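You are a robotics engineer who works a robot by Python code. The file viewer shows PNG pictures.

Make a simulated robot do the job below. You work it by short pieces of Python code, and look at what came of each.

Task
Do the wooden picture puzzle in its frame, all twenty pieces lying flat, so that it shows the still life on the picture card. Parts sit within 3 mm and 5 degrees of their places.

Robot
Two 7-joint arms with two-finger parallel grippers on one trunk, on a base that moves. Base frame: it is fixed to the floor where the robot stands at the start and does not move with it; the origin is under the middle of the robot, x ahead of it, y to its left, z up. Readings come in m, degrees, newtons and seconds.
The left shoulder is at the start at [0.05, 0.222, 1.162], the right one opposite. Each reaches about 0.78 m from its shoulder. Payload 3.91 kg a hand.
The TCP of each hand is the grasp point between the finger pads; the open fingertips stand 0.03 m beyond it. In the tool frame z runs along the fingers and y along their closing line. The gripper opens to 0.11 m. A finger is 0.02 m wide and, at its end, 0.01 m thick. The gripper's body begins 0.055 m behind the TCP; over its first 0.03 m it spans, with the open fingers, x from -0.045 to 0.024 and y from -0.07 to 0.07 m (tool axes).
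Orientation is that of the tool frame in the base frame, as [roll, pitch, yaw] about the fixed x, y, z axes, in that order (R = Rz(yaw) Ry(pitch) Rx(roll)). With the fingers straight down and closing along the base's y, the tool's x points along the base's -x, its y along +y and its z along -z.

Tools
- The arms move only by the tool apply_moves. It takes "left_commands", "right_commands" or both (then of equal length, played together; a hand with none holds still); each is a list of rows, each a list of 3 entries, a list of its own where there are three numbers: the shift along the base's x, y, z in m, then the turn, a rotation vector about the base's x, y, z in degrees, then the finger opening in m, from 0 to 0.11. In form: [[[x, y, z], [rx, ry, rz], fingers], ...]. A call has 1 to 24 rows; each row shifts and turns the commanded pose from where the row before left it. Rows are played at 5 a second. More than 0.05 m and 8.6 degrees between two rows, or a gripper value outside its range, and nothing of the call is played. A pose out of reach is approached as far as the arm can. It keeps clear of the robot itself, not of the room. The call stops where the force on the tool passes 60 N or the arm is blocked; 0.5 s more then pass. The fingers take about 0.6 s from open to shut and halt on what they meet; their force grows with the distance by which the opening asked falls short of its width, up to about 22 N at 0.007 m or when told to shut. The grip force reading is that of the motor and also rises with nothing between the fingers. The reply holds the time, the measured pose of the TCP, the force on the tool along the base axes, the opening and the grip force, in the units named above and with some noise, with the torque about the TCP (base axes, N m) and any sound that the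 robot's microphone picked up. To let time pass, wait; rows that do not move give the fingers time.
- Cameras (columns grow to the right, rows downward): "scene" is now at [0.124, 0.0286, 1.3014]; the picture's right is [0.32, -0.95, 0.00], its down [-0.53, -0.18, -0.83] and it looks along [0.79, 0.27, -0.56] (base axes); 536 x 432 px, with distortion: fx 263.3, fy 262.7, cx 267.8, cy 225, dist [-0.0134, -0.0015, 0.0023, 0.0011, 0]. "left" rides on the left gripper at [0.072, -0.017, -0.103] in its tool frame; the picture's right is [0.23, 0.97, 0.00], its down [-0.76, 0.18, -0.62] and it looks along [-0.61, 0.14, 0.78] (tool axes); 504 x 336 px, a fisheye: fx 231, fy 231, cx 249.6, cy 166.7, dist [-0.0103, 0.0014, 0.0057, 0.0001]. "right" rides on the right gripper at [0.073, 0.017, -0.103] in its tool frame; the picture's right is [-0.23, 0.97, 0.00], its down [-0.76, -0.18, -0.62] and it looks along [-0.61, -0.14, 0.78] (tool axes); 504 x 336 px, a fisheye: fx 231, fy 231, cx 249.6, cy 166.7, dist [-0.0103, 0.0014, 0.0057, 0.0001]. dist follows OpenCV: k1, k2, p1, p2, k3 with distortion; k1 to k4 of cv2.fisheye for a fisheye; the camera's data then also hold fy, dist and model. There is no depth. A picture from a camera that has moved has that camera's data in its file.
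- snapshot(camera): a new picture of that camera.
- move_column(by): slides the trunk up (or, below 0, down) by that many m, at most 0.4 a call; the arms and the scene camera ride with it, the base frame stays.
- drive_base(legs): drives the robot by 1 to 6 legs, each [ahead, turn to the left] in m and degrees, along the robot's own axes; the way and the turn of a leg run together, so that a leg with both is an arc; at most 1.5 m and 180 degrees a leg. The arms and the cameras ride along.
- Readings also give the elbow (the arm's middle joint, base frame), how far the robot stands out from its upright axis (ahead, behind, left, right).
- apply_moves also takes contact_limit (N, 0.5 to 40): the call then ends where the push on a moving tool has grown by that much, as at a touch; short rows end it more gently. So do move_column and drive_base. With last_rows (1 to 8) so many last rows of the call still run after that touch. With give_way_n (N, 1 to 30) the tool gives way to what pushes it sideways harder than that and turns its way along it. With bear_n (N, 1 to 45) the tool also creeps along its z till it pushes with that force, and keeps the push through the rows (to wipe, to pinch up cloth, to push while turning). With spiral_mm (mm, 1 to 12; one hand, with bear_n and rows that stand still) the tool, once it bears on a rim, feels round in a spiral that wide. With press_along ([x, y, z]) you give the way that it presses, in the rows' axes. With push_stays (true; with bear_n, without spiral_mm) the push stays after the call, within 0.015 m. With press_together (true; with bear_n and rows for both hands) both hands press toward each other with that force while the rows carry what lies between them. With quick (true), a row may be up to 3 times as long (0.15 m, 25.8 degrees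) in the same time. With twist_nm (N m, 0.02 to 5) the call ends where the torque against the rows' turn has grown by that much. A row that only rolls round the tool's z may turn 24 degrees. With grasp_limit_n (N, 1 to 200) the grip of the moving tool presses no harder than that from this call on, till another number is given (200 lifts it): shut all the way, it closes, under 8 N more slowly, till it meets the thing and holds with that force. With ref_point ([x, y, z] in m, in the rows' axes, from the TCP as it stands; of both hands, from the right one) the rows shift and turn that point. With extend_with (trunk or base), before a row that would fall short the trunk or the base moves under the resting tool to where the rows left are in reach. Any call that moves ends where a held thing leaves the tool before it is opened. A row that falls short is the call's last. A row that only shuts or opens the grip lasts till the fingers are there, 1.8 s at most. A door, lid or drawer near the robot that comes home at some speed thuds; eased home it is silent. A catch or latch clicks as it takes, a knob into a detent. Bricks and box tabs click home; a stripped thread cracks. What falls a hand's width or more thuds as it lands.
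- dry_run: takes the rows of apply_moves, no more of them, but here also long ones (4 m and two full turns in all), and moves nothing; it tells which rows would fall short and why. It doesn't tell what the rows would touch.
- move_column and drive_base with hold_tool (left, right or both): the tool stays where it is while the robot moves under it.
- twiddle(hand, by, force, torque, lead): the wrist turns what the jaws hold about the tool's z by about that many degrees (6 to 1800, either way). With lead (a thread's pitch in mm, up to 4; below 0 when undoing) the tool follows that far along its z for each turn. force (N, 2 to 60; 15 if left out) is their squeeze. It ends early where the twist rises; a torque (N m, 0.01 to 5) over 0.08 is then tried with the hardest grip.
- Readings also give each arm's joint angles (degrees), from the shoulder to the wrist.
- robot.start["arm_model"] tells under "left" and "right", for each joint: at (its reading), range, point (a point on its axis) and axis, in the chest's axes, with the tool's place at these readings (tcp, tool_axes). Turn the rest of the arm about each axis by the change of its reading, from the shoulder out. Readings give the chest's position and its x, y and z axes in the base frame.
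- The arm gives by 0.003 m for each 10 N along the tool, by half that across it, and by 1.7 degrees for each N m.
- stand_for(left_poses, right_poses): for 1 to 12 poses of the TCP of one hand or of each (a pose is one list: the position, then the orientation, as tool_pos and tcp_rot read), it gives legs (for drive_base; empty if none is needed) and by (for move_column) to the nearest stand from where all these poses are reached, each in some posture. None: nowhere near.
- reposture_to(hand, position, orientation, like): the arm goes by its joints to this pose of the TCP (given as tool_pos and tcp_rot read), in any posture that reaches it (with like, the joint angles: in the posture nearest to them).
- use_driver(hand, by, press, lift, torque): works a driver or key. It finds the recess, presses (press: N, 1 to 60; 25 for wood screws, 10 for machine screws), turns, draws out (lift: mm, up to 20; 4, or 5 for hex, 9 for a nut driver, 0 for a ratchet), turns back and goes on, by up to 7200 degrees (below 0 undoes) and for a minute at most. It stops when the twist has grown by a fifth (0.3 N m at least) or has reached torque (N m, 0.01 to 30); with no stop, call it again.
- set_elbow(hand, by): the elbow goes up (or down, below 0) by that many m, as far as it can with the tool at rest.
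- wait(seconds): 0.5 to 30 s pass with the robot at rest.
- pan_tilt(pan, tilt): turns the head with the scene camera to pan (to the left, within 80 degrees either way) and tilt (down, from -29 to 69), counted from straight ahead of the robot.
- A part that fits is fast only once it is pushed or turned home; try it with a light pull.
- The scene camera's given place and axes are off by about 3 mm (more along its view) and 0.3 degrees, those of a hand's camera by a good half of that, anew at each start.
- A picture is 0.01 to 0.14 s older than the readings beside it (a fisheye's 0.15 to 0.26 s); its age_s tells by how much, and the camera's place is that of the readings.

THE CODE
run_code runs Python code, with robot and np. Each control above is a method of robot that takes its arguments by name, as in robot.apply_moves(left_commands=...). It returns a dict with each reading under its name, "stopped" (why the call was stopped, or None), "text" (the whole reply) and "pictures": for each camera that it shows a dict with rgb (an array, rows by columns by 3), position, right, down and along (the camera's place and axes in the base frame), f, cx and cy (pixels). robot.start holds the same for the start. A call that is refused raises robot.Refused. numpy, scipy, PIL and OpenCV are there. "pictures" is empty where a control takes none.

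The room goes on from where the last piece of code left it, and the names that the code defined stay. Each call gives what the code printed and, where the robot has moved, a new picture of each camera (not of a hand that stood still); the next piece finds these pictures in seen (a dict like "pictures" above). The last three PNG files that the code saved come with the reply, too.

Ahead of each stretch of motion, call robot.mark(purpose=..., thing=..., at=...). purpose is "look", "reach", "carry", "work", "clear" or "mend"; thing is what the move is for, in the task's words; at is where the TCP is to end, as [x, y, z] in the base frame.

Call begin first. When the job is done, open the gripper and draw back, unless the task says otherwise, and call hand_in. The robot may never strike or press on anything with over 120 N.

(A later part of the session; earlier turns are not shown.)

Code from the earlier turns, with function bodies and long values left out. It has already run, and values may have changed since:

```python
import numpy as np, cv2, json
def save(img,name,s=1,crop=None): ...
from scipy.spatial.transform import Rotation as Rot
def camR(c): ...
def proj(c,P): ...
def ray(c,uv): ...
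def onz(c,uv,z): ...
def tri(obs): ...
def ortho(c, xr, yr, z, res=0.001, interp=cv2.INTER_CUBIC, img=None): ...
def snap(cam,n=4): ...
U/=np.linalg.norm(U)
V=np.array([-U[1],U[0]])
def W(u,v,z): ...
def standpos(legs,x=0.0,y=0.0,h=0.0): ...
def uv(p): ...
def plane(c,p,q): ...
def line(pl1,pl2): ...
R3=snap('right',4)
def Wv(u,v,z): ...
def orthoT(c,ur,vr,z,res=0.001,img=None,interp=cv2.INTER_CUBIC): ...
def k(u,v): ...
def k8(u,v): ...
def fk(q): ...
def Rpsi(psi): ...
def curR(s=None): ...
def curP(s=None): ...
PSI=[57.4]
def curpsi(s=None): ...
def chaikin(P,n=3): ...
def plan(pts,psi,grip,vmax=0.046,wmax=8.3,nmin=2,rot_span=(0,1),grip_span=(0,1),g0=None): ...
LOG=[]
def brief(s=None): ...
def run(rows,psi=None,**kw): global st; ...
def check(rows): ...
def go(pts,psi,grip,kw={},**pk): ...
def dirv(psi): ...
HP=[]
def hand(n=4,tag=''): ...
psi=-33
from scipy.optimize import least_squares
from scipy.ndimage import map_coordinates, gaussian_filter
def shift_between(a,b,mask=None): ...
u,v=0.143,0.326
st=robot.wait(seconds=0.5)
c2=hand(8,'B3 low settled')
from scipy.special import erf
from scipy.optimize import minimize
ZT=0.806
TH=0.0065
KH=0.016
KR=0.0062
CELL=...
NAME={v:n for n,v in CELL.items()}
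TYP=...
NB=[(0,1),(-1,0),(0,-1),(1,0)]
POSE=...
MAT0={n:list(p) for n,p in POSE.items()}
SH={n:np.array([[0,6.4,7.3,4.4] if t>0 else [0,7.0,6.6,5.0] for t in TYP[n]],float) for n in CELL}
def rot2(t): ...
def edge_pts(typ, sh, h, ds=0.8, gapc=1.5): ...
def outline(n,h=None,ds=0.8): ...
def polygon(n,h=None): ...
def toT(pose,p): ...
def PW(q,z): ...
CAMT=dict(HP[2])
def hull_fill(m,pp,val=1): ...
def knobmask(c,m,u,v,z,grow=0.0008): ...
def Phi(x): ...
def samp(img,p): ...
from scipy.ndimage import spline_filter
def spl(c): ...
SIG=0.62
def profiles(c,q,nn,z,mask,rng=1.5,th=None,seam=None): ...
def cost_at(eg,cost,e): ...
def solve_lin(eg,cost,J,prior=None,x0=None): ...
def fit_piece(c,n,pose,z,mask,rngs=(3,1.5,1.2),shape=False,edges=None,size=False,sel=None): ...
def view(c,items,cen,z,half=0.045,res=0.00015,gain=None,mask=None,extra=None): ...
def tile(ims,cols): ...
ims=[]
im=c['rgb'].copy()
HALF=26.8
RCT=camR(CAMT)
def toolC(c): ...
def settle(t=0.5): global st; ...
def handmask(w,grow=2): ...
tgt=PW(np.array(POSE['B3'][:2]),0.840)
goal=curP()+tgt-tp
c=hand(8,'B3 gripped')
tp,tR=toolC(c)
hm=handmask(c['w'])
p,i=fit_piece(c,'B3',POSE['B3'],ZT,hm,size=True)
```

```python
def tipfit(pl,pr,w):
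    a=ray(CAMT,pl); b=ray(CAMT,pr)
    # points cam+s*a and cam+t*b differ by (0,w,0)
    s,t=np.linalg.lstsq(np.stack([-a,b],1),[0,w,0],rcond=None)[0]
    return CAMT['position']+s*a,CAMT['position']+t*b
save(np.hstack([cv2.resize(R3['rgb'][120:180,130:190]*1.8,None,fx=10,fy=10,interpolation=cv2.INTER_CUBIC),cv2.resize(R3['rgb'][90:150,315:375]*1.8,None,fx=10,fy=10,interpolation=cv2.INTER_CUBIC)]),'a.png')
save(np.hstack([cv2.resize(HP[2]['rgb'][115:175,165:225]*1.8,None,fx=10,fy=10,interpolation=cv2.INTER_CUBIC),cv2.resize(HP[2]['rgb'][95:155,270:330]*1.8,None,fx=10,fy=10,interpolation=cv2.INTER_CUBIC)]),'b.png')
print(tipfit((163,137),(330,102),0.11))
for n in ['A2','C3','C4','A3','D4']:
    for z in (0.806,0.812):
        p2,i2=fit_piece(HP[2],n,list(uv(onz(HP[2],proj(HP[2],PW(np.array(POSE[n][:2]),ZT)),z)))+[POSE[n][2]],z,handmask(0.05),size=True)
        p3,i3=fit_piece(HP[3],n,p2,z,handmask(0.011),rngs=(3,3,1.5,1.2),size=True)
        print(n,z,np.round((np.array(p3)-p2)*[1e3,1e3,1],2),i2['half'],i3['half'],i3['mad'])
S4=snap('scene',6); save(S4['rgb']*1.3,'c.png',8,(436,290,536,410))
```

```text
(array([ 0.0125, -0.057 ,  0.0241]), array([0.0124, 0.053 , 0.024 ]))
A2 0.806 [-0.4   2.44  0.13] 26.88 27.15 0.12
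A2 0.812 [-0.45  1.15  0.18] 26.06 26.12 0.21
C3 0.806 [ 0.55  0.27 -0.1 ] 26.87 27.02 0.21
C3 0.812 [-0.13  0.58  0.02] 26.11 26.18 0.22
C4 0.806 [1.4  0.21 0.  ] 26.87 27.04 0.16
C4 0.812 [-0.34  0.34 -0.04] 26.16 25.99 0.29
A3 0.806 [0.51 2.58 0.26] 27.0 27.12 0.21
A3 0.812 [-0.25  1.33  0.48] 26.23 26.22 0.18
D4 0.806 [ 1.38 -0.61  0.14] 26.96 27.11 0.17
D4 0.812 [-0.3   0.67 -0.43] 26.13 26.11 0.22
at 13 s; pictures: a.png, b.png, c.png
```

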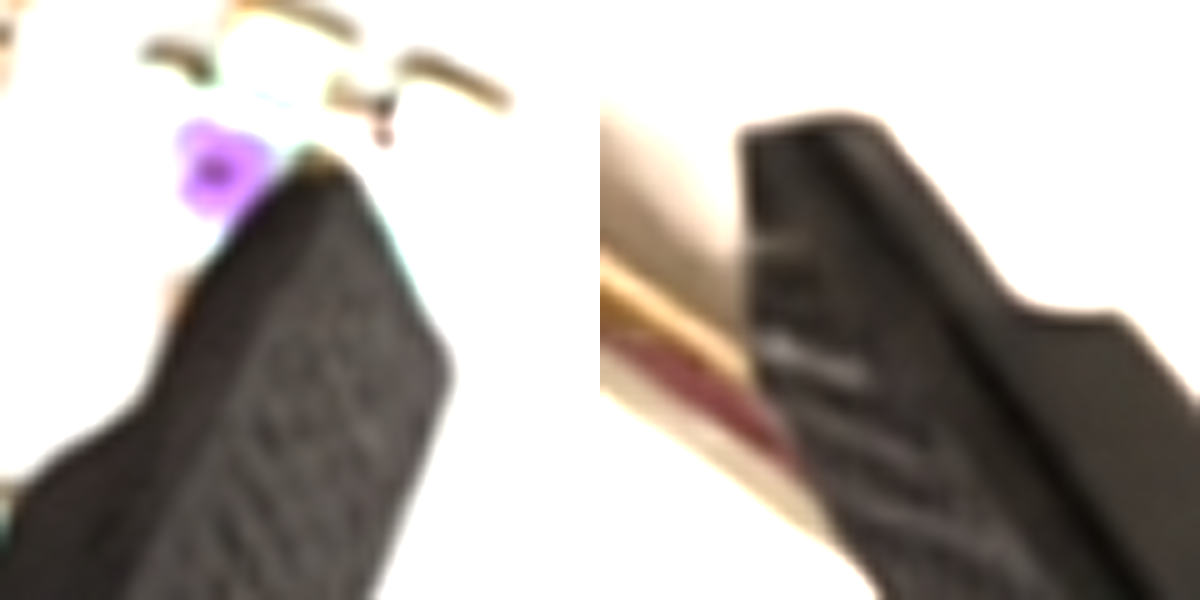

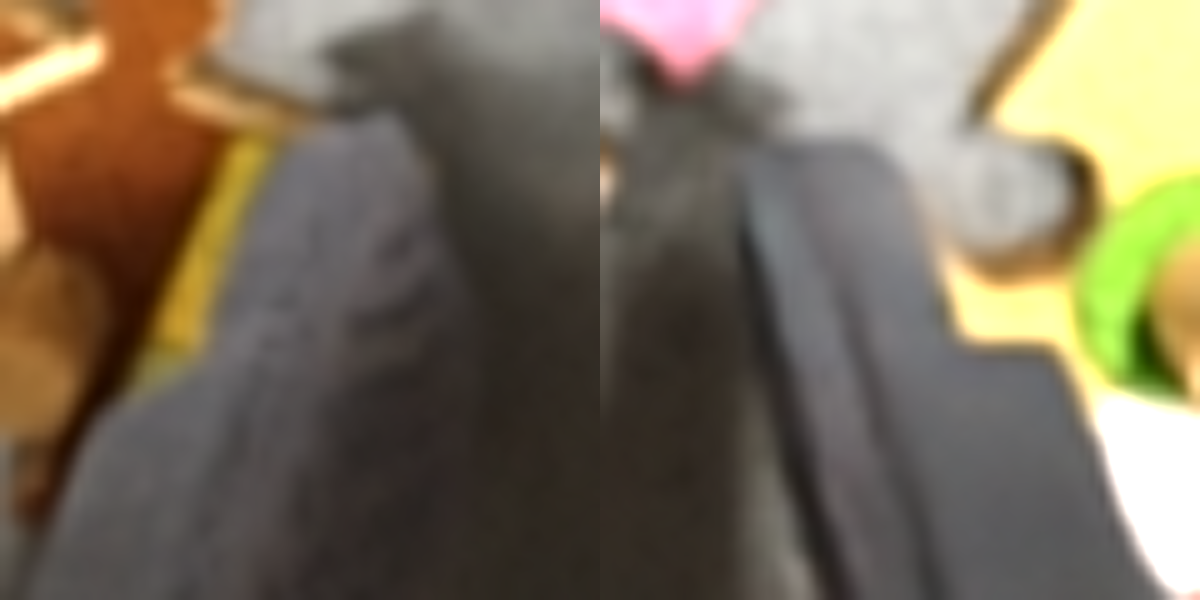

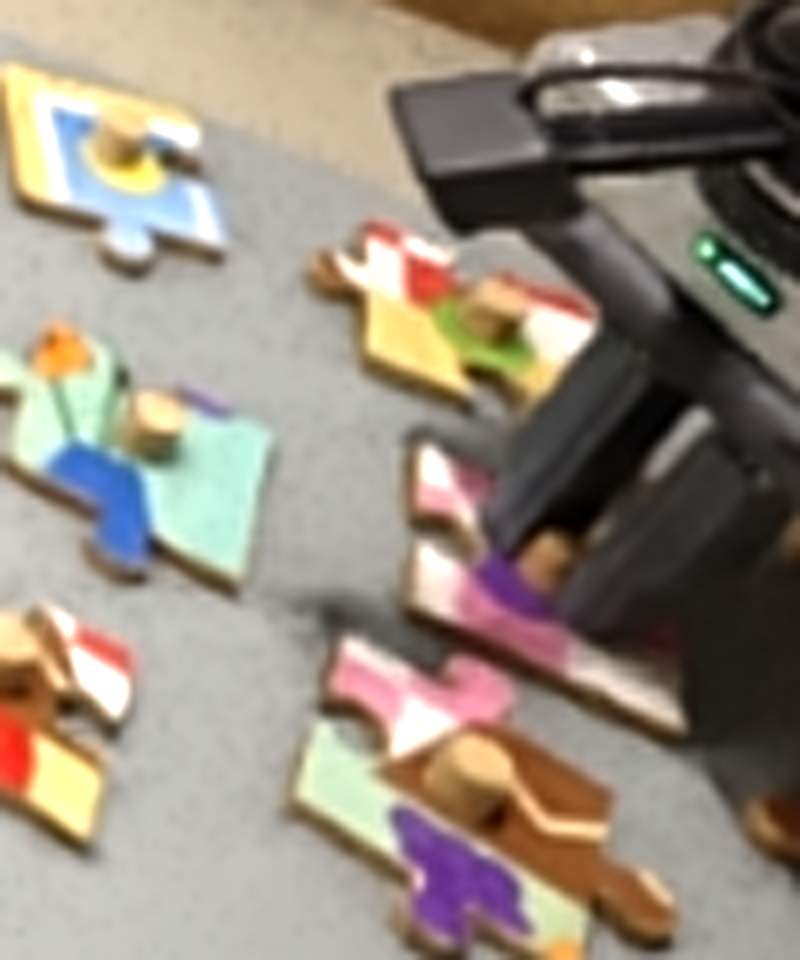

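```python
def rez(c,p,z0,z1): return list(uv(onz(c,proj(c,PW(np.array(p[:2]),z0)),z1)))+[p[2]]
ims=[]
for n in ['A2','C3','C4','B3','A3']:
    p2,i2=fit_piece(HP[2],n,rez(HP[2],POSE[n],0.806,0.812),0.812,handmask(0.05),size=True)
    p3,i3=fit_piece(R3,n,p2,0.812,handmask(0.11),rngs=(5,4,3,2),size=False)
    P,e=tri([(HP[2],proj(HP[2],PW(np.array(p2[:2]),0.812))),(R3,proj(R3,PW(np.array(p3[:2]),0.812)))])
    print(n,np.round((np.array(p3)-p2)*[1e3,1e3,1],2),uv(P),P[2],e,i3.get('mad'))
    ims.append(view(R3,[(n,p3,0.812)],p3,0.812,res=0.0002))
save(tile(ims,3),'a.png')
# thickness: vary TH and look at total fit
HALF=26.05
for th in (0.005,0.006,0.007,0.008,0.009):
    TH=th; tot=[]
    for c,n in [(HP[3],'A2'),(HP[2],'A2'),(HP[2],'D4'),(HP[3],'C4'),(HP[3],'A3')]:
        p,i=fit_piece(c,n,rez(HP[2],POSE[n],0.806,0.812),0.812,handmask(c['w']),size=True,rngs=(3,1.5,1.2))
        tot.append((i['half'],i['mad']))
    print(th,tot)
TH=0.0065
p,i=fit_piece(HP[3],'A2',rez(HP[2],POSE['A2'],0.806,0.812),0.812,handmask(0.011))
a=np.linspace(0,2*np.pi,30); circ=np.stack([np.cos(a),np.sin(a)],-1)*6
save(view(HP[3],[('A2',p,0.812),('A2',p,0.806,(255,0,0)),(circ,p,0.812),(circ,p,0.827)],p,0.812,res=0.00008),'b.png')
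```

```text
A2 [4.88 3.98 0.06] [0.1441 0.3199] 0.8190144726437969 [array([-0.3, -0. ]), array([0. , 0.1])] 0.59
C3 [ 3.77  5.   -0.42] [0.23   0.1692] 0.8168854267598038 [array([-0.9,  0.9]), array([0.4, 0.2])] 0.73
C4 [ 3.5   5.87 -0.41] [0.3279 0.1385] 0.8167949283041196 [array([-0.6,  1.1]), array([0.5, 0. ])] 0.83
B3 [ 4.73 12.07  0.77] [0.2401 0.2407] 0.8252299769221998 [array([-0.,  0.]), array([0., 0.])] 1.05
A3 [4.02 4.53 0.59] [0.2308 0.3122] 0.8198185439738946 [array([-0.7,  0.2]), array([0.2, 0.2])] 0.8
0.005 [(np.float64(26.05), 0.16), (np.float64(25.94), 0.12), (np.float64(25.98), 0.19), (np.float64(25.89), 0.15), (np.float64(26.03), 0.16)]
0.006 [(np.float64(26.01), 0.13), (np.float64(25.96), 0.14), (np.float64(26.02), 0.21), (np.float64(25.89), 0.16), (np.float64(26.02), 0.16)]
0.007 [(np.float64(26.05), 0.16), (np.float64(25.95), 0.13), (np.float64(26.03), 0.19), (np.float64(25.9), 0.17), (np.float64(26.04), 0.19)]
0.008 [(np.float64(26.05), 0.16), (np.float64(25.92), 0.12), (np.float64(25.98), 0.16), (np.float64(25.89), 0.16), (np.float64(26.05), 0.16)]
0.009 [(np.float64(26.0), 0.13), (np.float64(25.9), 0.09), (np.float64(25.9), 0.15), (np.float64(25.87), 0.14), (np.float64(26.03), 0.18)]
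at 13 s; pictures: a.png, b.png
```

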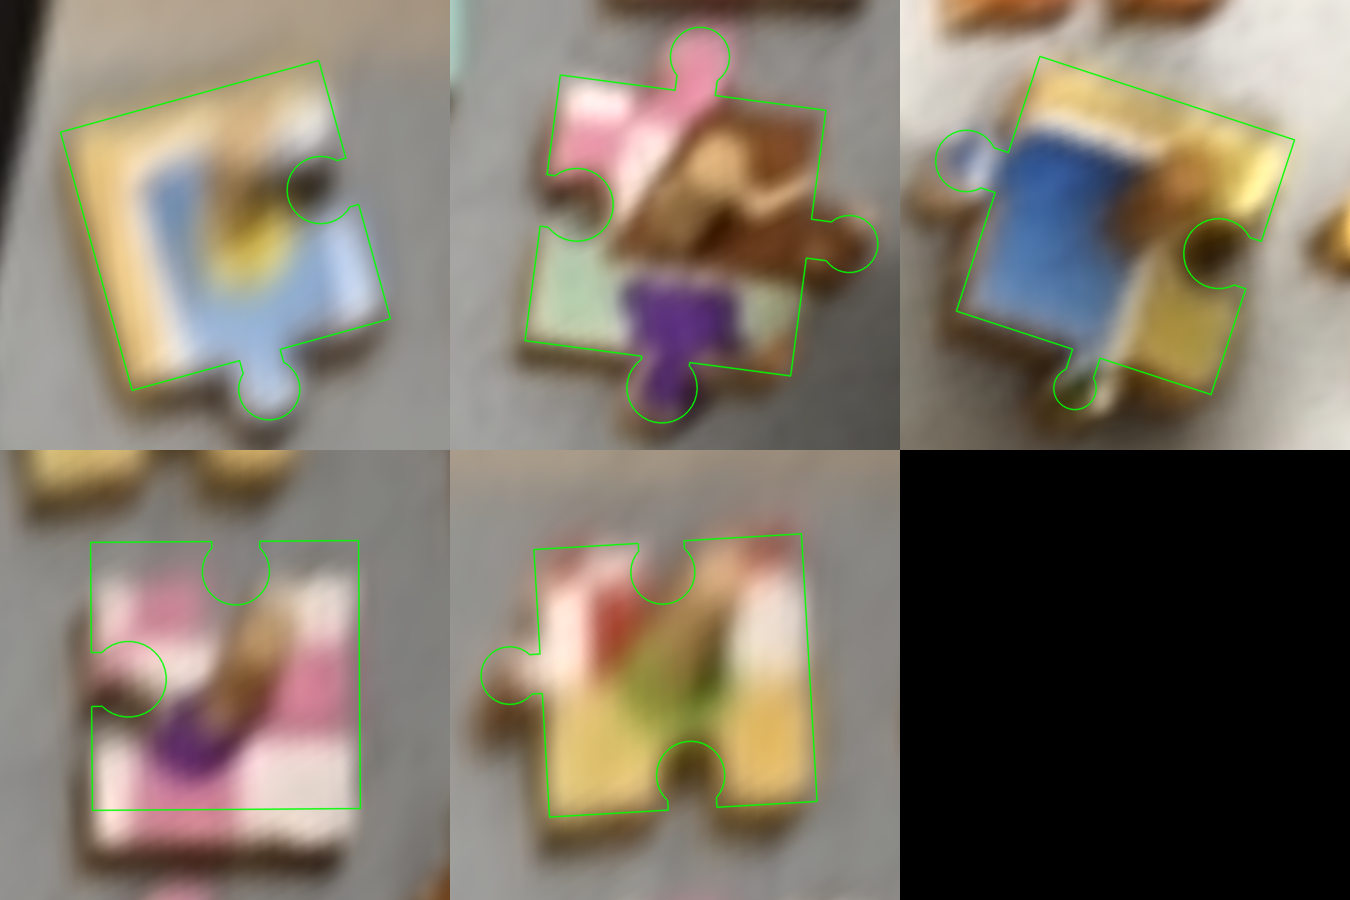

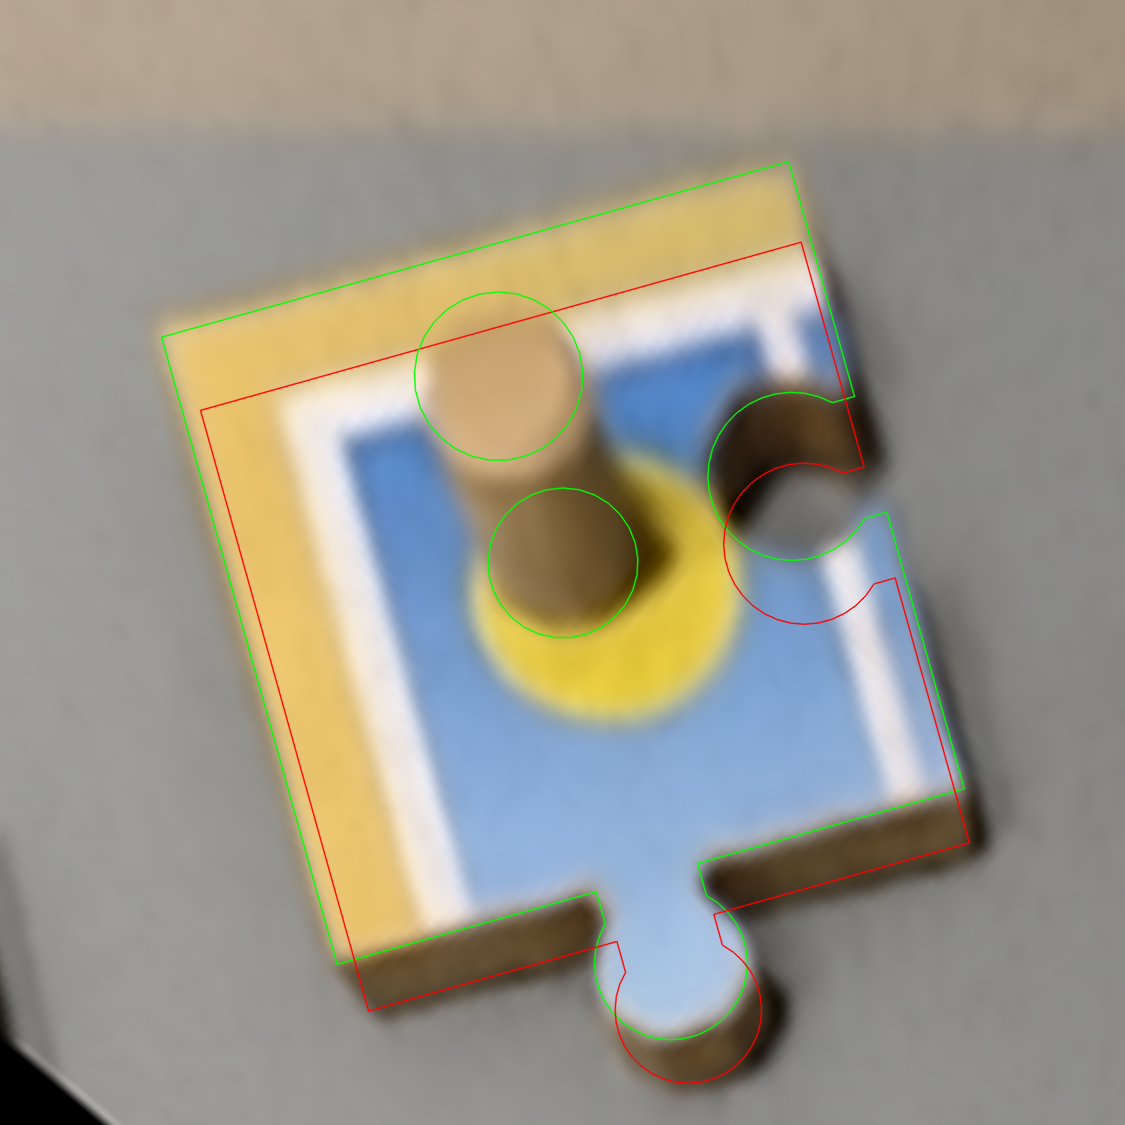

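```python
for n in ['B3','A2','C3','C4','D4','A3']: POSE[n]=rez(HP[2],POSE[n],0.806,0.8165)
for n in CELL:
    if n not in ['B3','A2','C3','C4','D4','A3']: POSE[n]=[MAT0[n][0]+0.002-0.035*(MAT0[n][0]-0.1),MAT0[n][1]+0.012-0.045*(MAT0[n][1]-0.04),MAT0[n][2]]
ZT=0.8165; TH=0.006; KH=0.0135; HALF=25.35
for n in SH: SH[n]*=0.945
SH['C4'][3]=[1.5,6.0,6.9,4.1]; SH['D4'][2]=[0,6.0,6.9,4.1]
for n in ['B3','A2','C3','C4','A3']:
    p,i=fit_piece(HP[2],n,POSE[n],ZT,handmask(0.05),shape=True,size=True); POSE[n]=p
    print(n,np.round(p,4),i['mad'],i['half'],np.round(SH[n][np.array(TYP[n])!=0,:3],1).tolist())
pg,i=fit_piece(HP[3],'B3',POSE['B3'],ZT,handmask(0.011),size=True); tp,tR=toolC(HP[3]); print(pg,i['half'],'in tool',tR.T@(PW(np.array(pg[:2]),ZT)-tp))
SHO=np.array([0.05,-0.2222,0]); L1,L2=0.2984,0.2887
def armconf(stand,tu,tv,tz,sw,chz=1.163):
    u0,v0,h=stand; b=np.array(W(u0,v0,chz)); Rb=Rot.from_euler('z',h,degrees=True).as_matrix()
    w=Rb.T@(np.array(W(tu,tv,tz+0.19))-b); d=w-SHO; D=np.linalg.norm(d)
    if D>0.570: return None
    a=(L1**2-L2**2+D*D)/(2*D); rr=np.sqrt(L1**2-a*a); e=d/D; o=np.cross(e,[0,0,1]); o/=np.linalg.norm(o); up=np.cross(o,e)
    el=SHO+a*e+rr*(np.cos(np.radians(sw))*o+np.sin(np.radians(sw))*up)
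    ua=(el-SHO)/L1; fa=(w-el)/L2
    q2=np.degrees(np.arctan2(-ua[1],np.hypot(ua[0],ua[2]))); q1=np.degrees(np.arctan2(ua[0],-ua[2]))
    if ua[0]<0: q2=180-q2; q1=(q1+180+90)%360-90
    q4=np.degrees(np.arccos(ua@fa)); q6=np.degrees(np.arccos(-fa[2]))
    return dict(q1=q1,q2=q2,q4=q4,q6=q6,el=Rb@el+b,w=Rb@w+b,sh=Rb@SHO+b,az=np.degrees(np.arctan2(fa[1],fa[0]))+h)
CE=np.array([W(u,0.165,1.055) for u in np.linspace(-0.46,-0.8,18)]+[W(-0.46,0.165-0.14*t,1.055-0.245*t) for t in np.linspace(0,1,10)])
def segd(a,b,P):
    t=np.clip((P-a)@(b-a)/((b-a)@(b-a)),0,1); return np.linalg.norm(a+t[:,None]*(b-a)-P,axis=1).min()
def feas(stand,u,v,frame=False):
    for sw in ((0,) if frame else (0,-10,10)):
        a=armconf(stand,u,v,0.848,sw)
        if a is None: return False
        if a['q2']<142 and 0<a['q1']<165 and a['q4']<138 and a['q6']<110 and segd(a['el'],a['w'],CE)>0.085: return True
    return False
def cellpos(n): r_,c_=CELL[n]; return (-0.441+0.0515*(c_-2),0.349-0.0515*(r_-1.5))
res={}
for u0 in np.arange(-0.4,0.01,0.025):
    for h in range(20,101,5):
        s=(u0,-0.225,h); pk={n for n in CELL if feas(s,*POSE[n][:2])}; pl={n for n in CELL if feas(s,*cellpos(n),frame=True)}
        res[(round(u0,3),h)]=(pk,pl)
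best=sorted(res,key=lambda s:-len(res[s][0]&res[s][1]))
for s in best[:12]: print(s,sorted(res[s][0]&res[s][1]))
print('never',[n for n in CELL if not any(n in a&b for a,b in res.values())])
for u0 in (-0.25,-0.2,-0.15,-0.1):
    print(u0,{n:([h for h in range(20,101,5) if n in res[(u0,h)][0]][-1:],[h for h in range(20,101,5) if n in res[(u0,h)][1]][:1]) for n in CELL})
```

```text
B3 [ 0.2428  0.2423 -0.2616] 0.08 25.1 [[-2.2, 6.4, 5.7], [0.6, 7.2, 7.1]]
A2 [ 0.1431  0.3218 15.4426] 0.15 25.26 [[1.7, 6.4, 6.3], [-0.2, 5.9, 6.8]]
C3 [  0.2291   0.1695 172.7957] 0.14 25.26 [[-1.3, 7.1, 6.4], [1.3, 7.1, 5.1], [0.8, 5.5, 7.8], [-0.4, 5.7, 6.8]]
C4 [  0.3266   0.1386 -17.6523] 0.16 25.26 [[0.5, 6.6, 7.3], [-2.2, 6.0, 7.1], [2.3, 5.4, 6.1]]
A3 [  0.2312   0.3145 182.7995] 0.09 25.43 [[-1.8, 5.7, 5.9], [0.4, 5.6, 7.1], [1.4, 6.0, 5.8]]
[np.float64(0.2437957536174877), np.float64(0.2407144009149054), np.float64(1.6805590587657206)] 25.09 in tool [ 0.0052 -0.0021  0.0286]
(np.float64(-0.325), 35) ['A1', 'B1', 'B2', 'B3', 'B4', 'C1', 'C2', 'C3', 'D2', 'D3']
(np.float64(-0.4), 35) ['A1', 'B1', 'B2', 'C1', 'C2', 'C3', 'D1', 'D2', 'D3']
(np.float64(-0.35), 35) ['A1', 'B1', 'B2', 'B3', 'C1', 'C2', 'C3', 'D2', 'D3']
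(np.float64(-0.325), 40) ['A1', 'B1', 'B2', 'B3', 'B4', 'C1', 'C2', 'C3', 'D3']
(np.float64(-0.225), 50) ['A1', 'A4', 'B1', 'B2', 'B3', 'B4', 'C1', 'C2', 'C3']
(np.float64(-0.4), 30) ['A1', 'B1', 'B2', 'C1', 'C2', 'C3', 'D2', 'D3']
(np.float64(-0.375), 30) ['A1', 'B1', 'B2', 'B3', 'C2', 'C3', 'D2', 'D3']
(np.float64(-0.375), 35) ['A1', 'B1', 'B2', 'C1', 'C2', 'C3', 'D2', 'D3']
(np.float64(-0.375), 40) ['A1', 'B1', 'B2', 'B3', 'C1', 'C2', 'C3', 'D3']
(np.float64(-0.375), 45) ['A1', 'B1', 'B2', 'B3', 'C1', 'C2', 'C3', 'D4']
(np.float64(-0.35), 40) ['A1', 'B1', 'B2', 'B3', 'C1', 'C2', 'C3', 'D3']
(np.float64(-0.35), 45) ['A1', 'B1', 'B2', 'B3', 'C1', 'C2', 'C3', 'D4']
never ['C5', 'D5']
-0.25 {'A2': ([70], [75]), 'C4': ([50], [70]), 'D4': ([40], [60]), 'B5': ([], [50]), 'C1': ([50], [45]), 'C5': ([50], [65]), 'D1': ([40], [55]), 'D3': ([35], [50]), 'B1': ([60], [40]), 'B2': ([55], [35]), 'A3': ([80], [55]), 'C2': ([45], [50]), 'B4': ([65], [40]), 'C3': ([50], [30]), 'A1': ([65], [25]), 'D5': ([50], [55]), 'D2': ([35], [40]), 'A5': ([], [30]), 'A4': ([], [20]), 'B3': ([60], [20])}
-0.2 {'A2': ([70], [90]), 'C4': ([50], [75]), 'D4': ([35], [65]), 'B5': ([55], [60]), 'C1': ([55], [50]), 'C5': ([55], [75]), 'D1': ([30], [65]), 'D3': ([35], [55]), 'B1': ([60], [50]), 'B2': ([60], [40]), 'A3': ([70], [65]), 'C2': ([50], [55]), 'B4': ([60], [45]), 'C3': ([50], [40]), 'A1': ([70], [30]), 'D5': ([40], [65]), 'D2': ([40], [50]), 'A5': ([], [40]), 'A4': ([70], [30]), 'B3': ([60], [20])}
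-0.15 {'A2': ([75], [100]), 'C4': ([45], [90]), 'D4': ([35], [75]), 'B5': ([70], [65]), 'C1': ([60], [60]), 'C5': ([50], [85]), 'D1': ([25], [75]), 'D3': ([35], [65]), 'B1': ([65], [55]), 'B2': ([60], [50]), 'A3': ([70], [80]), 'C2': ([50], [65]), 'B4': ([55], [55]), 'C3': ([50], [45]), 'A1': ([70], [40]), 'D5': ([35], [75]), 'D2': ([30], [60]), 'A5': ([50], [50]), 'A4': ([80], [40]), 'B3': ([60], [30])}
-0.1 {'A2': ([75], []), 'C4': ([45], [100]), 'D4': ([35], [85]), 'B5': ([60], [75]), 'C1': ([65], [65]), 'C5': ([45], [100]), 'D1': ([30], [85]), 'D3': ([40], [75]), 'B1': ([70], [65]), 'B2': ([60], [55]), 'A3': ([70], [90]), 'C2': ([55], [75]), 'B4': ([55], [65]), 'C3': ([50], [55]), 'A1': ([75], [45]), 'D5': ([35], [85]), 'D2': ([25], [70]), 'A5': ([70], [60]), 'A4': ([70], [50]), 'B3': ([60], [40])}
at 13 s; pictures: none, as the robot has not moved
```

```python
def base(s=None):
    x,y,h=(s or st)['robot x, y, heading']; return np.r_[uv([x,y]),h]
def inhand(c,p,z):
    tp,tR=toolC(c); a=np.radians(p[2]); ax=np.r_[np.cos(a)*U+np.sin(a)*V,0]
    return dict(p=tR.T@(PW(np.array(p[:2]),z)-tp),x=tR.T@ax,n=tR.T@[0,0,1.0])
def heldpose(c,g):
    tp,tR=toolC(c); P=tp+tR@g['p']; ax=tR@g['x']
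    return list(uv(P))+[np.degrees(np.arctan2(ax[:2]@V,ax[:2]@U))],P[2]
G=inhand(HP[3],pg,ZT)
x0,y0,h0=st['robot x, y, heading']; tg=W(-0.17,-0.228,0)
sol=least_squares(lambda x:np.array(standpos([[0.08,x[0]],[x[1],0]],x0,y0,h0)[:2])-tg[:2],[25,0.25]).x
print(sol)
robot.mark(purpose="carry",thing="puzzle piece with the plum",at=W(-0.338,0.272,0.85))
go([curP()+[0,0,0.095]],curpsi(),0.0,g0=0.0,vmax=0.035)
h_=curpsi()-st['robot x, y, heading'][2]
st=robot.drive_base(legs=[[0.08,float(sol[0])],[float(sol[1]),0]]); PSI[0]=h_+st['robot x, y, heading'][2]
brief(); print(base())
settle(); c=hand(8,'frame high')
save(c['rgb'],'a.png',2.5)
save(orthoT(c,(-0.62,-0.26),(0.2,0.5),0.818,0.0003),'b.png')
```

```text
[25.1004  0.2551]
t 14.2 uvz [0.2422 0.2442 0.9368] psi -32.70 rp [-179.7, 0.0] F [1.0, -0.2, 0.3] w 0.0108 21.8 
   q [66.7, 91.6, -74.4, 99.5, -90.6, 82.6, -81.8] elbow [0.46  0.057 1.165] chestz 1.1638 stop None
    ["right joints allow a turn about the tool's z of: [250.0, -90.0]"]
t 17.6 uvz [-0.3373  0.3542  0.9358] psi -7.00 rp [-179.6, 0.0] F [1.0, -0.3, 1.0] w 0.0108 21.6 
   q [66.6, 91.5, -74.4, 99.5, -90.7, 82.5, -81.7] elbow [-0.062  0.283  1.162] chestz 1.1643 stop None
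[-0.1686 -0.2289 83.2   ]
at 18 s; pictures: scene, right, left, a.png, b.png
```

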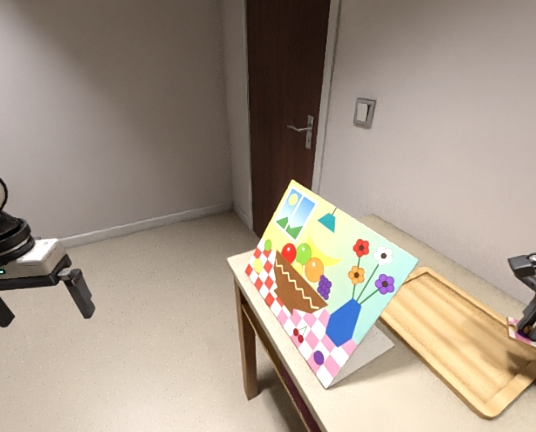

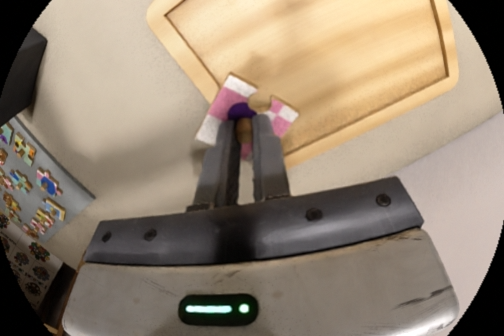

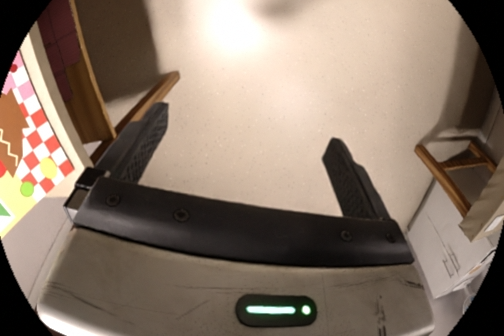

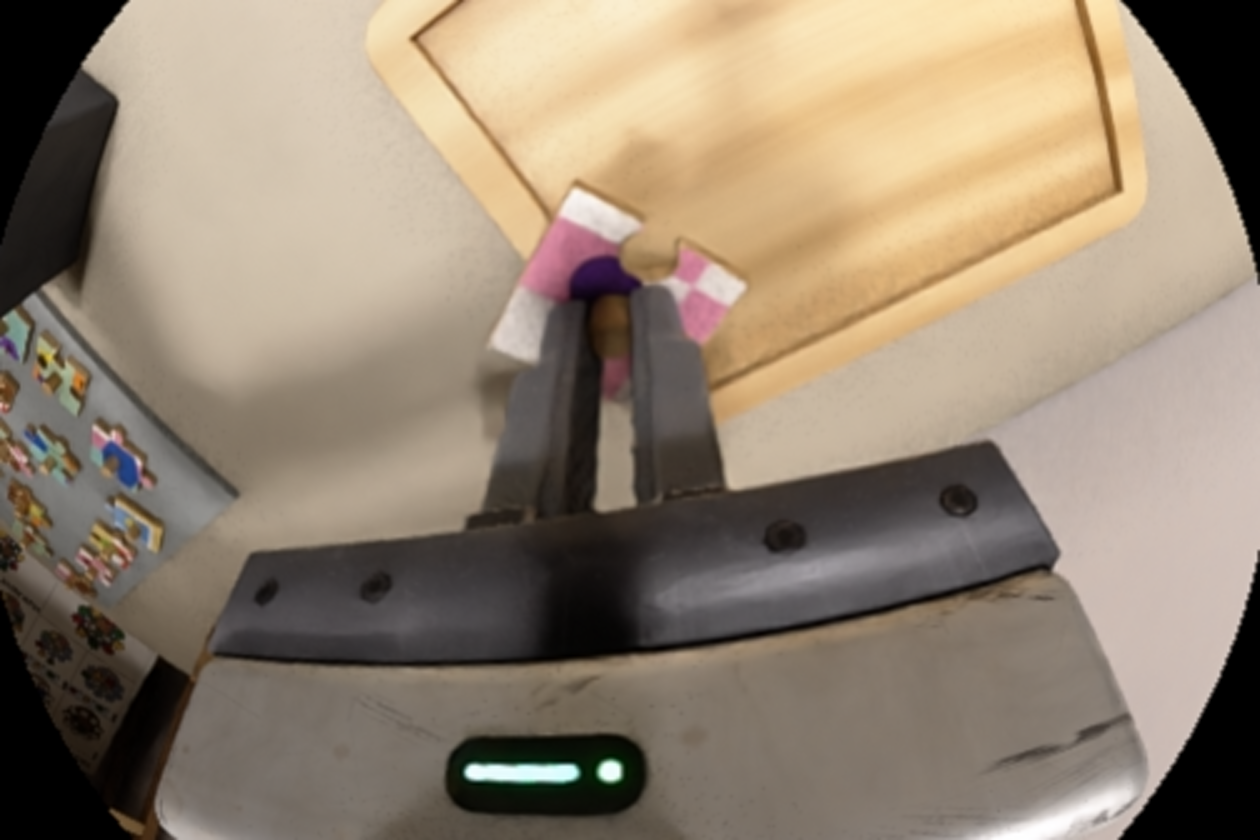

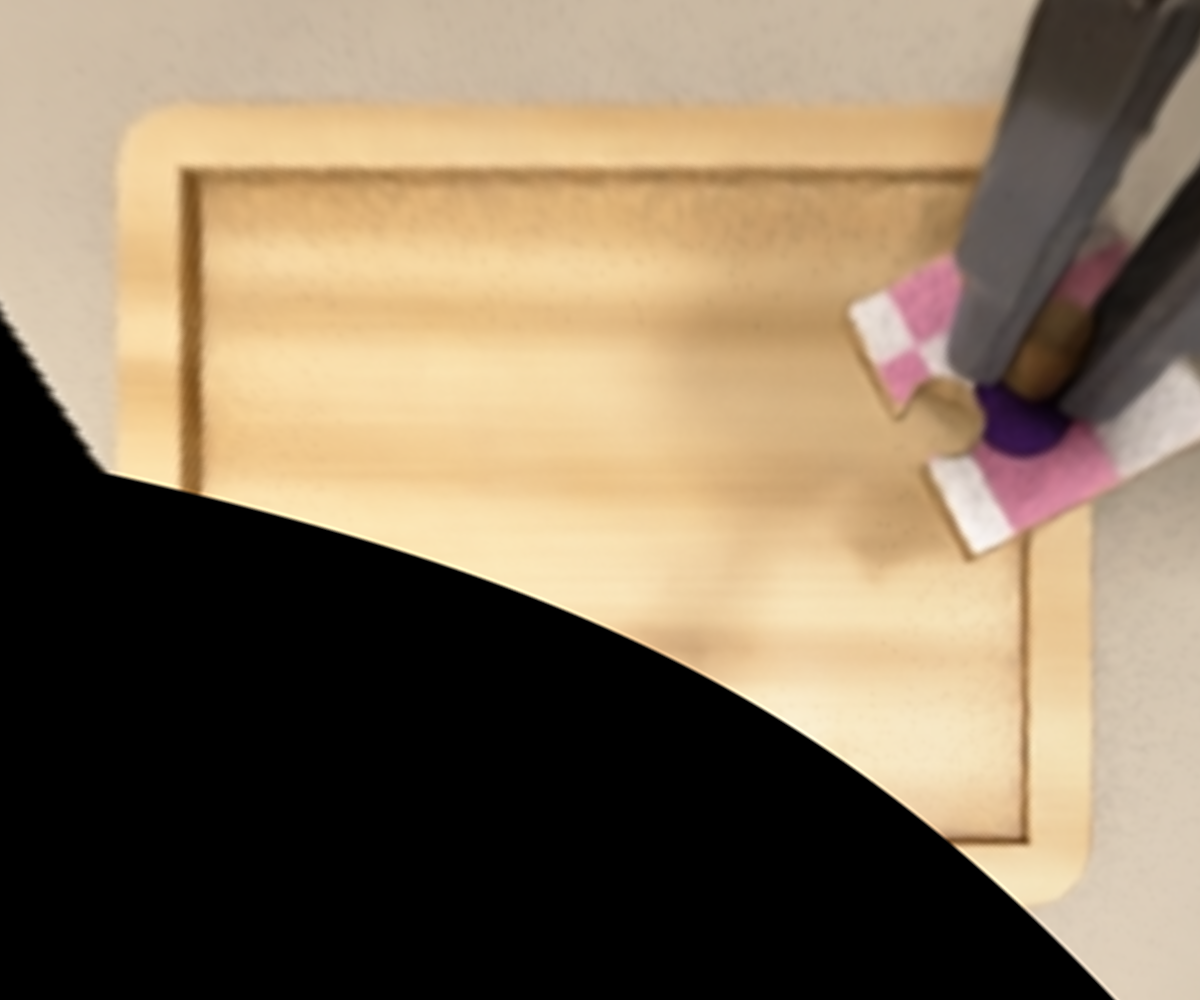

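```python
FR=dict(pose=[-0.4386,0.3482,0.0],a=127.3,b=101.5,rim=19.0,z=0.818,th=0.006,tho=0.011)
def frame_pts(ds=1.5,outer=True):
    P=[];N=[];T=[];E=[]
    for e,(hx,hy) in enumerate([(FR['a'],FR['b']),(FR['b'],FR['a'])]*2):
        ys=np.arange(-hy+3,hy-3,ds); R=rot2(90*e)
        P.append(np.stack([np.full_like(ys,hx),ys],-1)@R.T); N.append(np.tile(R@[-1,0],(len(ys),1))); T.append(np.full(len(ys),FR['th'])); E.append(np.full(len(ys),e))
        if outer:
            ys=ys[::2]
            P.append(np.stack([np.full_like(ys,hx+FR['rim']),ys],-1)@R.T); N.append(np.tile(R@[1,0],(len(ys),1))); T.append(np.full(len(ys),FR['tho'])); E.append(np.full(len(ys),e+4))
    return np.vstack(P),np.vstack(N),np.concatenate(T),np.concatenate(E)
def rectpoly(a,b): return np.array([(a,b),(-a,b),(-a,-b),(a,-b)],float)
def densify(P,step=2.0):
    out=[]
    for a,b in zip(P,np.roll(P,-1,0)):
        m=max(1,int(np.linalg.norm(b-a)/step)); out+= [a+(b-a)*t/m for t in range(m)]
    return np.array(out)
def solidmask(c,m,n,pose,z,grow=1,th=None):
    mm=np.zeros_like(m); q=toT(pose,densify(polygon(n),4))
    for zz in np.linspace(z,z-(th or TH),4): cv2.fillPoly(mm,[(proj(c,PW(q,zz))*16).astype(np.int32)],1,shift=4)
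    if grow: mm=cv2.dilate(mm,np.ones((2*grow+1,2*grow+1),np.uint8))
    m|=mm
CAMT_OFF=np.array([0.003,-0.002,0.0])
def handmask(w,grow=2):
    m=np.zeros((336,504),np.uint8)
    for s in (-1,1):
        hull_fill(m,proj(CAMT,CAMT_OFF+np.array([[x,s*(w/2+y),z] for x in (-.009,.008) for y in (0,.0095) for z in (0.0286,0.0)])))
        hull_fill(m,proj(CAMT,CAMT_OFF+np.array([[x*(1+(0.010-z)*2),s*(w/2+y),z] for x in (-.0105,.0085) for y in (0,.0145) for z in (0.010,-0.06)])))
    cv2.fillPoly(m,[np.array([(0,336),(60,262),(95,218),(150,211),(250,202),(320,190),(396,175),(418,186),(430,225),(504,336)],np.int32)],1)
    m=cv2.dilate(m,np.ones((2*grow+1,2*grow+1),np.uint8))
    yy,xx=np.mgrid[:336,:504]; m[np.hypot(xx-249.6,yy-166.7)>246]=1; m[:2]=1
    return m
HALF=25.2
c=HP[4]; hp,hz=heldpose(c,G); hm=handmask(0.011)
p,i=fit_piece(c,'B3',hp,hz,hm,size=True,rngs=(1.5,1.2)); print('held',np.round((np.array(p)-hp)*[1e3,1e3,1],2),hz,i['half'],i['mad'])
m=hm.copy(); solidmask(c,m,'B3',p,hz,2)
for rng in (2,1.5,1.5):
    P,N,T,E=frame_pts(); q=toT(FR['pose'],P); nn=N@rot2(FR['pose'][2]).T
    eg,cost,ok,sg=profiles(c,q,nn,FR['z'],m,rng,th=T)
    sgn=np.where(E<4,-1.0,1.0)
    J=np.stack([nn[:,0],nn[:,1],(P[:,0]*N[:,1]-P[:,1]*N[:,0])/100,sgn*(E%2==0),sgn*(E%2==1),(E>=4)*1.0],-1)
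    x=solve_lin(eg,cost[ok],J[ok],np.full(6,0.01))
    FR['pose']=[FR['pose'][0]+x[0]*1e-3,FR['pose'][1]+x[1]*1e-3,FR['pose'][2]+np.degrees(x[2]/100)]; FR['a']+=x[3]; FR['b']+=x[4]; FR['rim']+=x[5]
    eb=eg[cost.argmin(1)]-J@x
    print(FR,[(e,int((ok&(E==e)).sum()),round(float(np.median(eb[ok&(E==e)])),2)) for e in range(8) if (ok&(E==e)).any()])
its=[(densify(rectpoly(FR['a'],FR['b'])),FR['pose'],FR['z']),(densify(rectpoly(FR['a'],FR['b'])),FR['pose'],FR['z']-FR['th'],(255,0,0)),(densify(rectpoly(FR['a']+FR['rim'],FR['b']+FR['rim'])),FR['pose'],FR['z'])]
save(tile([view(c,its,(-0.32,0.26),FR['z'],half=0.035,res=0.0001),view(c,its,(-0.555,0.44),FR['z'],half=0.035,res=0.0001)],2),'a.png')
save(view(c,[('B3',p,hz)],p,hz,res=0.0001,mask=hm),'b.png')
```

```text
held [-0.03  0.07  0.35] 0.9065199923710985 25.13 0.16
Traceback (most recent call last):
  File "code21", line 39, in <module>
    eg,cost,ok,sg=profiles(c,q,nn,FR['z'],m,rng,th=T)
                  ~~~~~~~~^^^^^^^^^^^^^^^^^^^^^^^^^^^
  File "code15", line 81, in profiles
    d=(q-cu)/(H+th); w=np.maximum(0,-(nn*d).sum(1))*th*1e3
      ~~~~~~^^~~~~~
ValueError: operands could not be broadcast together with shapes (894,2) (894,)
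at 18 s; pictures: none, as the robot has not moved
```

```python
def profiles(c,q,nn,z,mask,rng=1.5,th=None,seam=None):
    th=np.broadcast_to(TH if th is None else th,(len(q),))
    cu=uv(c['position']); H=c['position'][2]-z
    d=(q-cu)/(H+th)[:,None]; w=np.maximum(0,-(nn*d).sum(1))*th*1e3
    if seam is not None: w=np.where(seam>0,seam,w)
    tt=np.stack([-nn[:,1],nn[:,0]],-1)
    p0=proj(c,PW(q,z)); jn=proj(c,PW(q+1e-3*nn,z))-p0; jt=proj(c,PW(q+1e-3*tt,z))-p0
    ppm=np.abs(jn[:,0]*jt[:,1]-jn[:,1]*jt[:,0])/np.linalg.norm(jt,axis=1); sg=SIG/ppm
    lo=-(rng*0.6+2.2*sg); hi=w+rng*0.6+2.2*sg
    S=lo[:,None]+(hi-lo)[:,None]*np.linspace(0,1,25)[None]
    pp=proj(c,PW(q[:,None]+1e-3*S[...,None]*nn[:,None],z))
    I=samp(spl(c),pp)
    ix=np.clip(np.round(pp[...,0]).astype(int),0,mask.shape[1]-1); iy=np.clip(np.round(pp[...,1]).astype(int),0,mask.shape[0]-1)
    ok=(mask[iy,ix].sum(1)==0)
    eg=np.linspace(-rng,rng,31)
    X=(S[:,None,:]-eg[None,:,None])/sg[:,None,None]
    A=1-Phi(X); C=Phi(X-(w/sg)[:,None,None]); B=1-A-C
    D=np.stack([A,B,C],-1)
    lum=np.maximum(I.mean((1,2)),1)
    b0=np.array([1.0,0.72,0.42])[None]*np.minimum(lum,150)[:,None]*0.75
    lam=0.03
    G_=np.einsum('nesi,nesj->neij',D,D); G_[...,1,1]+=lam; G_+=1e-6*np.eye(3)
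    Y=np.einsum('nesi,nsk->neik',D,I); Y[:,:,1,:]+=lam*b0[:,None]
    co=np.linalg.solve(G_,Y)
    res=((np.einsum('nesi,neik->nesk',D,co)-I[:,None])**2).sum((2,3))+lam*((co[:,:,1]-b0[:,None])**2).sum(-1)
    cost=np.log(res/25+3*(0.022*lum[:,None]+1)**2)
    return eg,cost-cost.min(1,keepdims=True),ok,sg
def fit_frame(c,m):
  for rng in (2,1.5,1.5):
    P,N,T,E=frame_pts(); q=toT(FR['pose'],P); nn=N@rot2(FR['pose'][2]).T
    eg,cost,ok,sg=profiles(c,q,nn,FR['z'],m,rng,th=T)
    sgn=np.where(E<4,-1.0,1.0)
    J=np.stack([nn[:,0],nn[:,1],(P[:,0]*N[:,1]-P[:,1]*N[:,0])/100,sgn*(E%2==0),sgn*(E%2==1),(E>=4)*1.0],-1)
    x=solve_lin(eg,cost[ok],J[ok],np.full(6,0.01))
    FR['pose']=[FR['pose'][0]+x[0]*1e-3,FR['pose'][1]+x[1]*1e-3,FR['pose'][2]+np.degrees(x[2]/100)]; FR['a']+=x[3]; FR['b']+=x[4]; FR['rim']+=x[5]
    eb=eg[cost.argmin(1)]-J@x
  print(FR,[(e,int((ok&(E==e)).sum()),round(float(np.median(eb[ok&(E==e)])),2)) for e in range(8) if (ok&(E==e)).any()])
fit_frame(c,m)
def frame_items(): return [(densify(rectpoly(FR['a'],FR['b'])),FR['pose'],FR['z']),(densify(rectpoly(FR['a'],FR['b'])),FR['pose'],FR['z']-FR['th'],(255,0,0)),(densify(rectpoly(FR['a']+FR['rim'],FR['b']+FR['rim'])),FR['pose'],FR['z'])]
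its=frame_items()
save(tile([view(c,its,(-0.32,0.26),FR['z'],half=0.035,res=0.0001),view(c,its,(-0.555,0.44),FR['z'],half=0.035,res=0.0001)],2),'a.png')
save(view(c,[('B3',p,hz)],p,hz,res=0.0001,mask=hm),'b.png')
```

```text
{'pose': [np.float64(-0.4385222637941509), np.float64(0.3483592842382749), np.float64(-0.016596983693792672)], 'a': np.float64(126.75811857439948), 'b': np.float64(101.28252581795077), 'rim': np.float64(18.868256808673518), 'z': 0.818, 'th': 0.006, 'tho': 0.011} [(0, 57, 0.0), (1, 155, 0.0), (2, 56, 0.1), (3, 10, 0.1), (4, 32, -0.2), (5, 80, 0.15), (6, 18, 0.6)]
at 18 s; pictures: a.png, b.png
```

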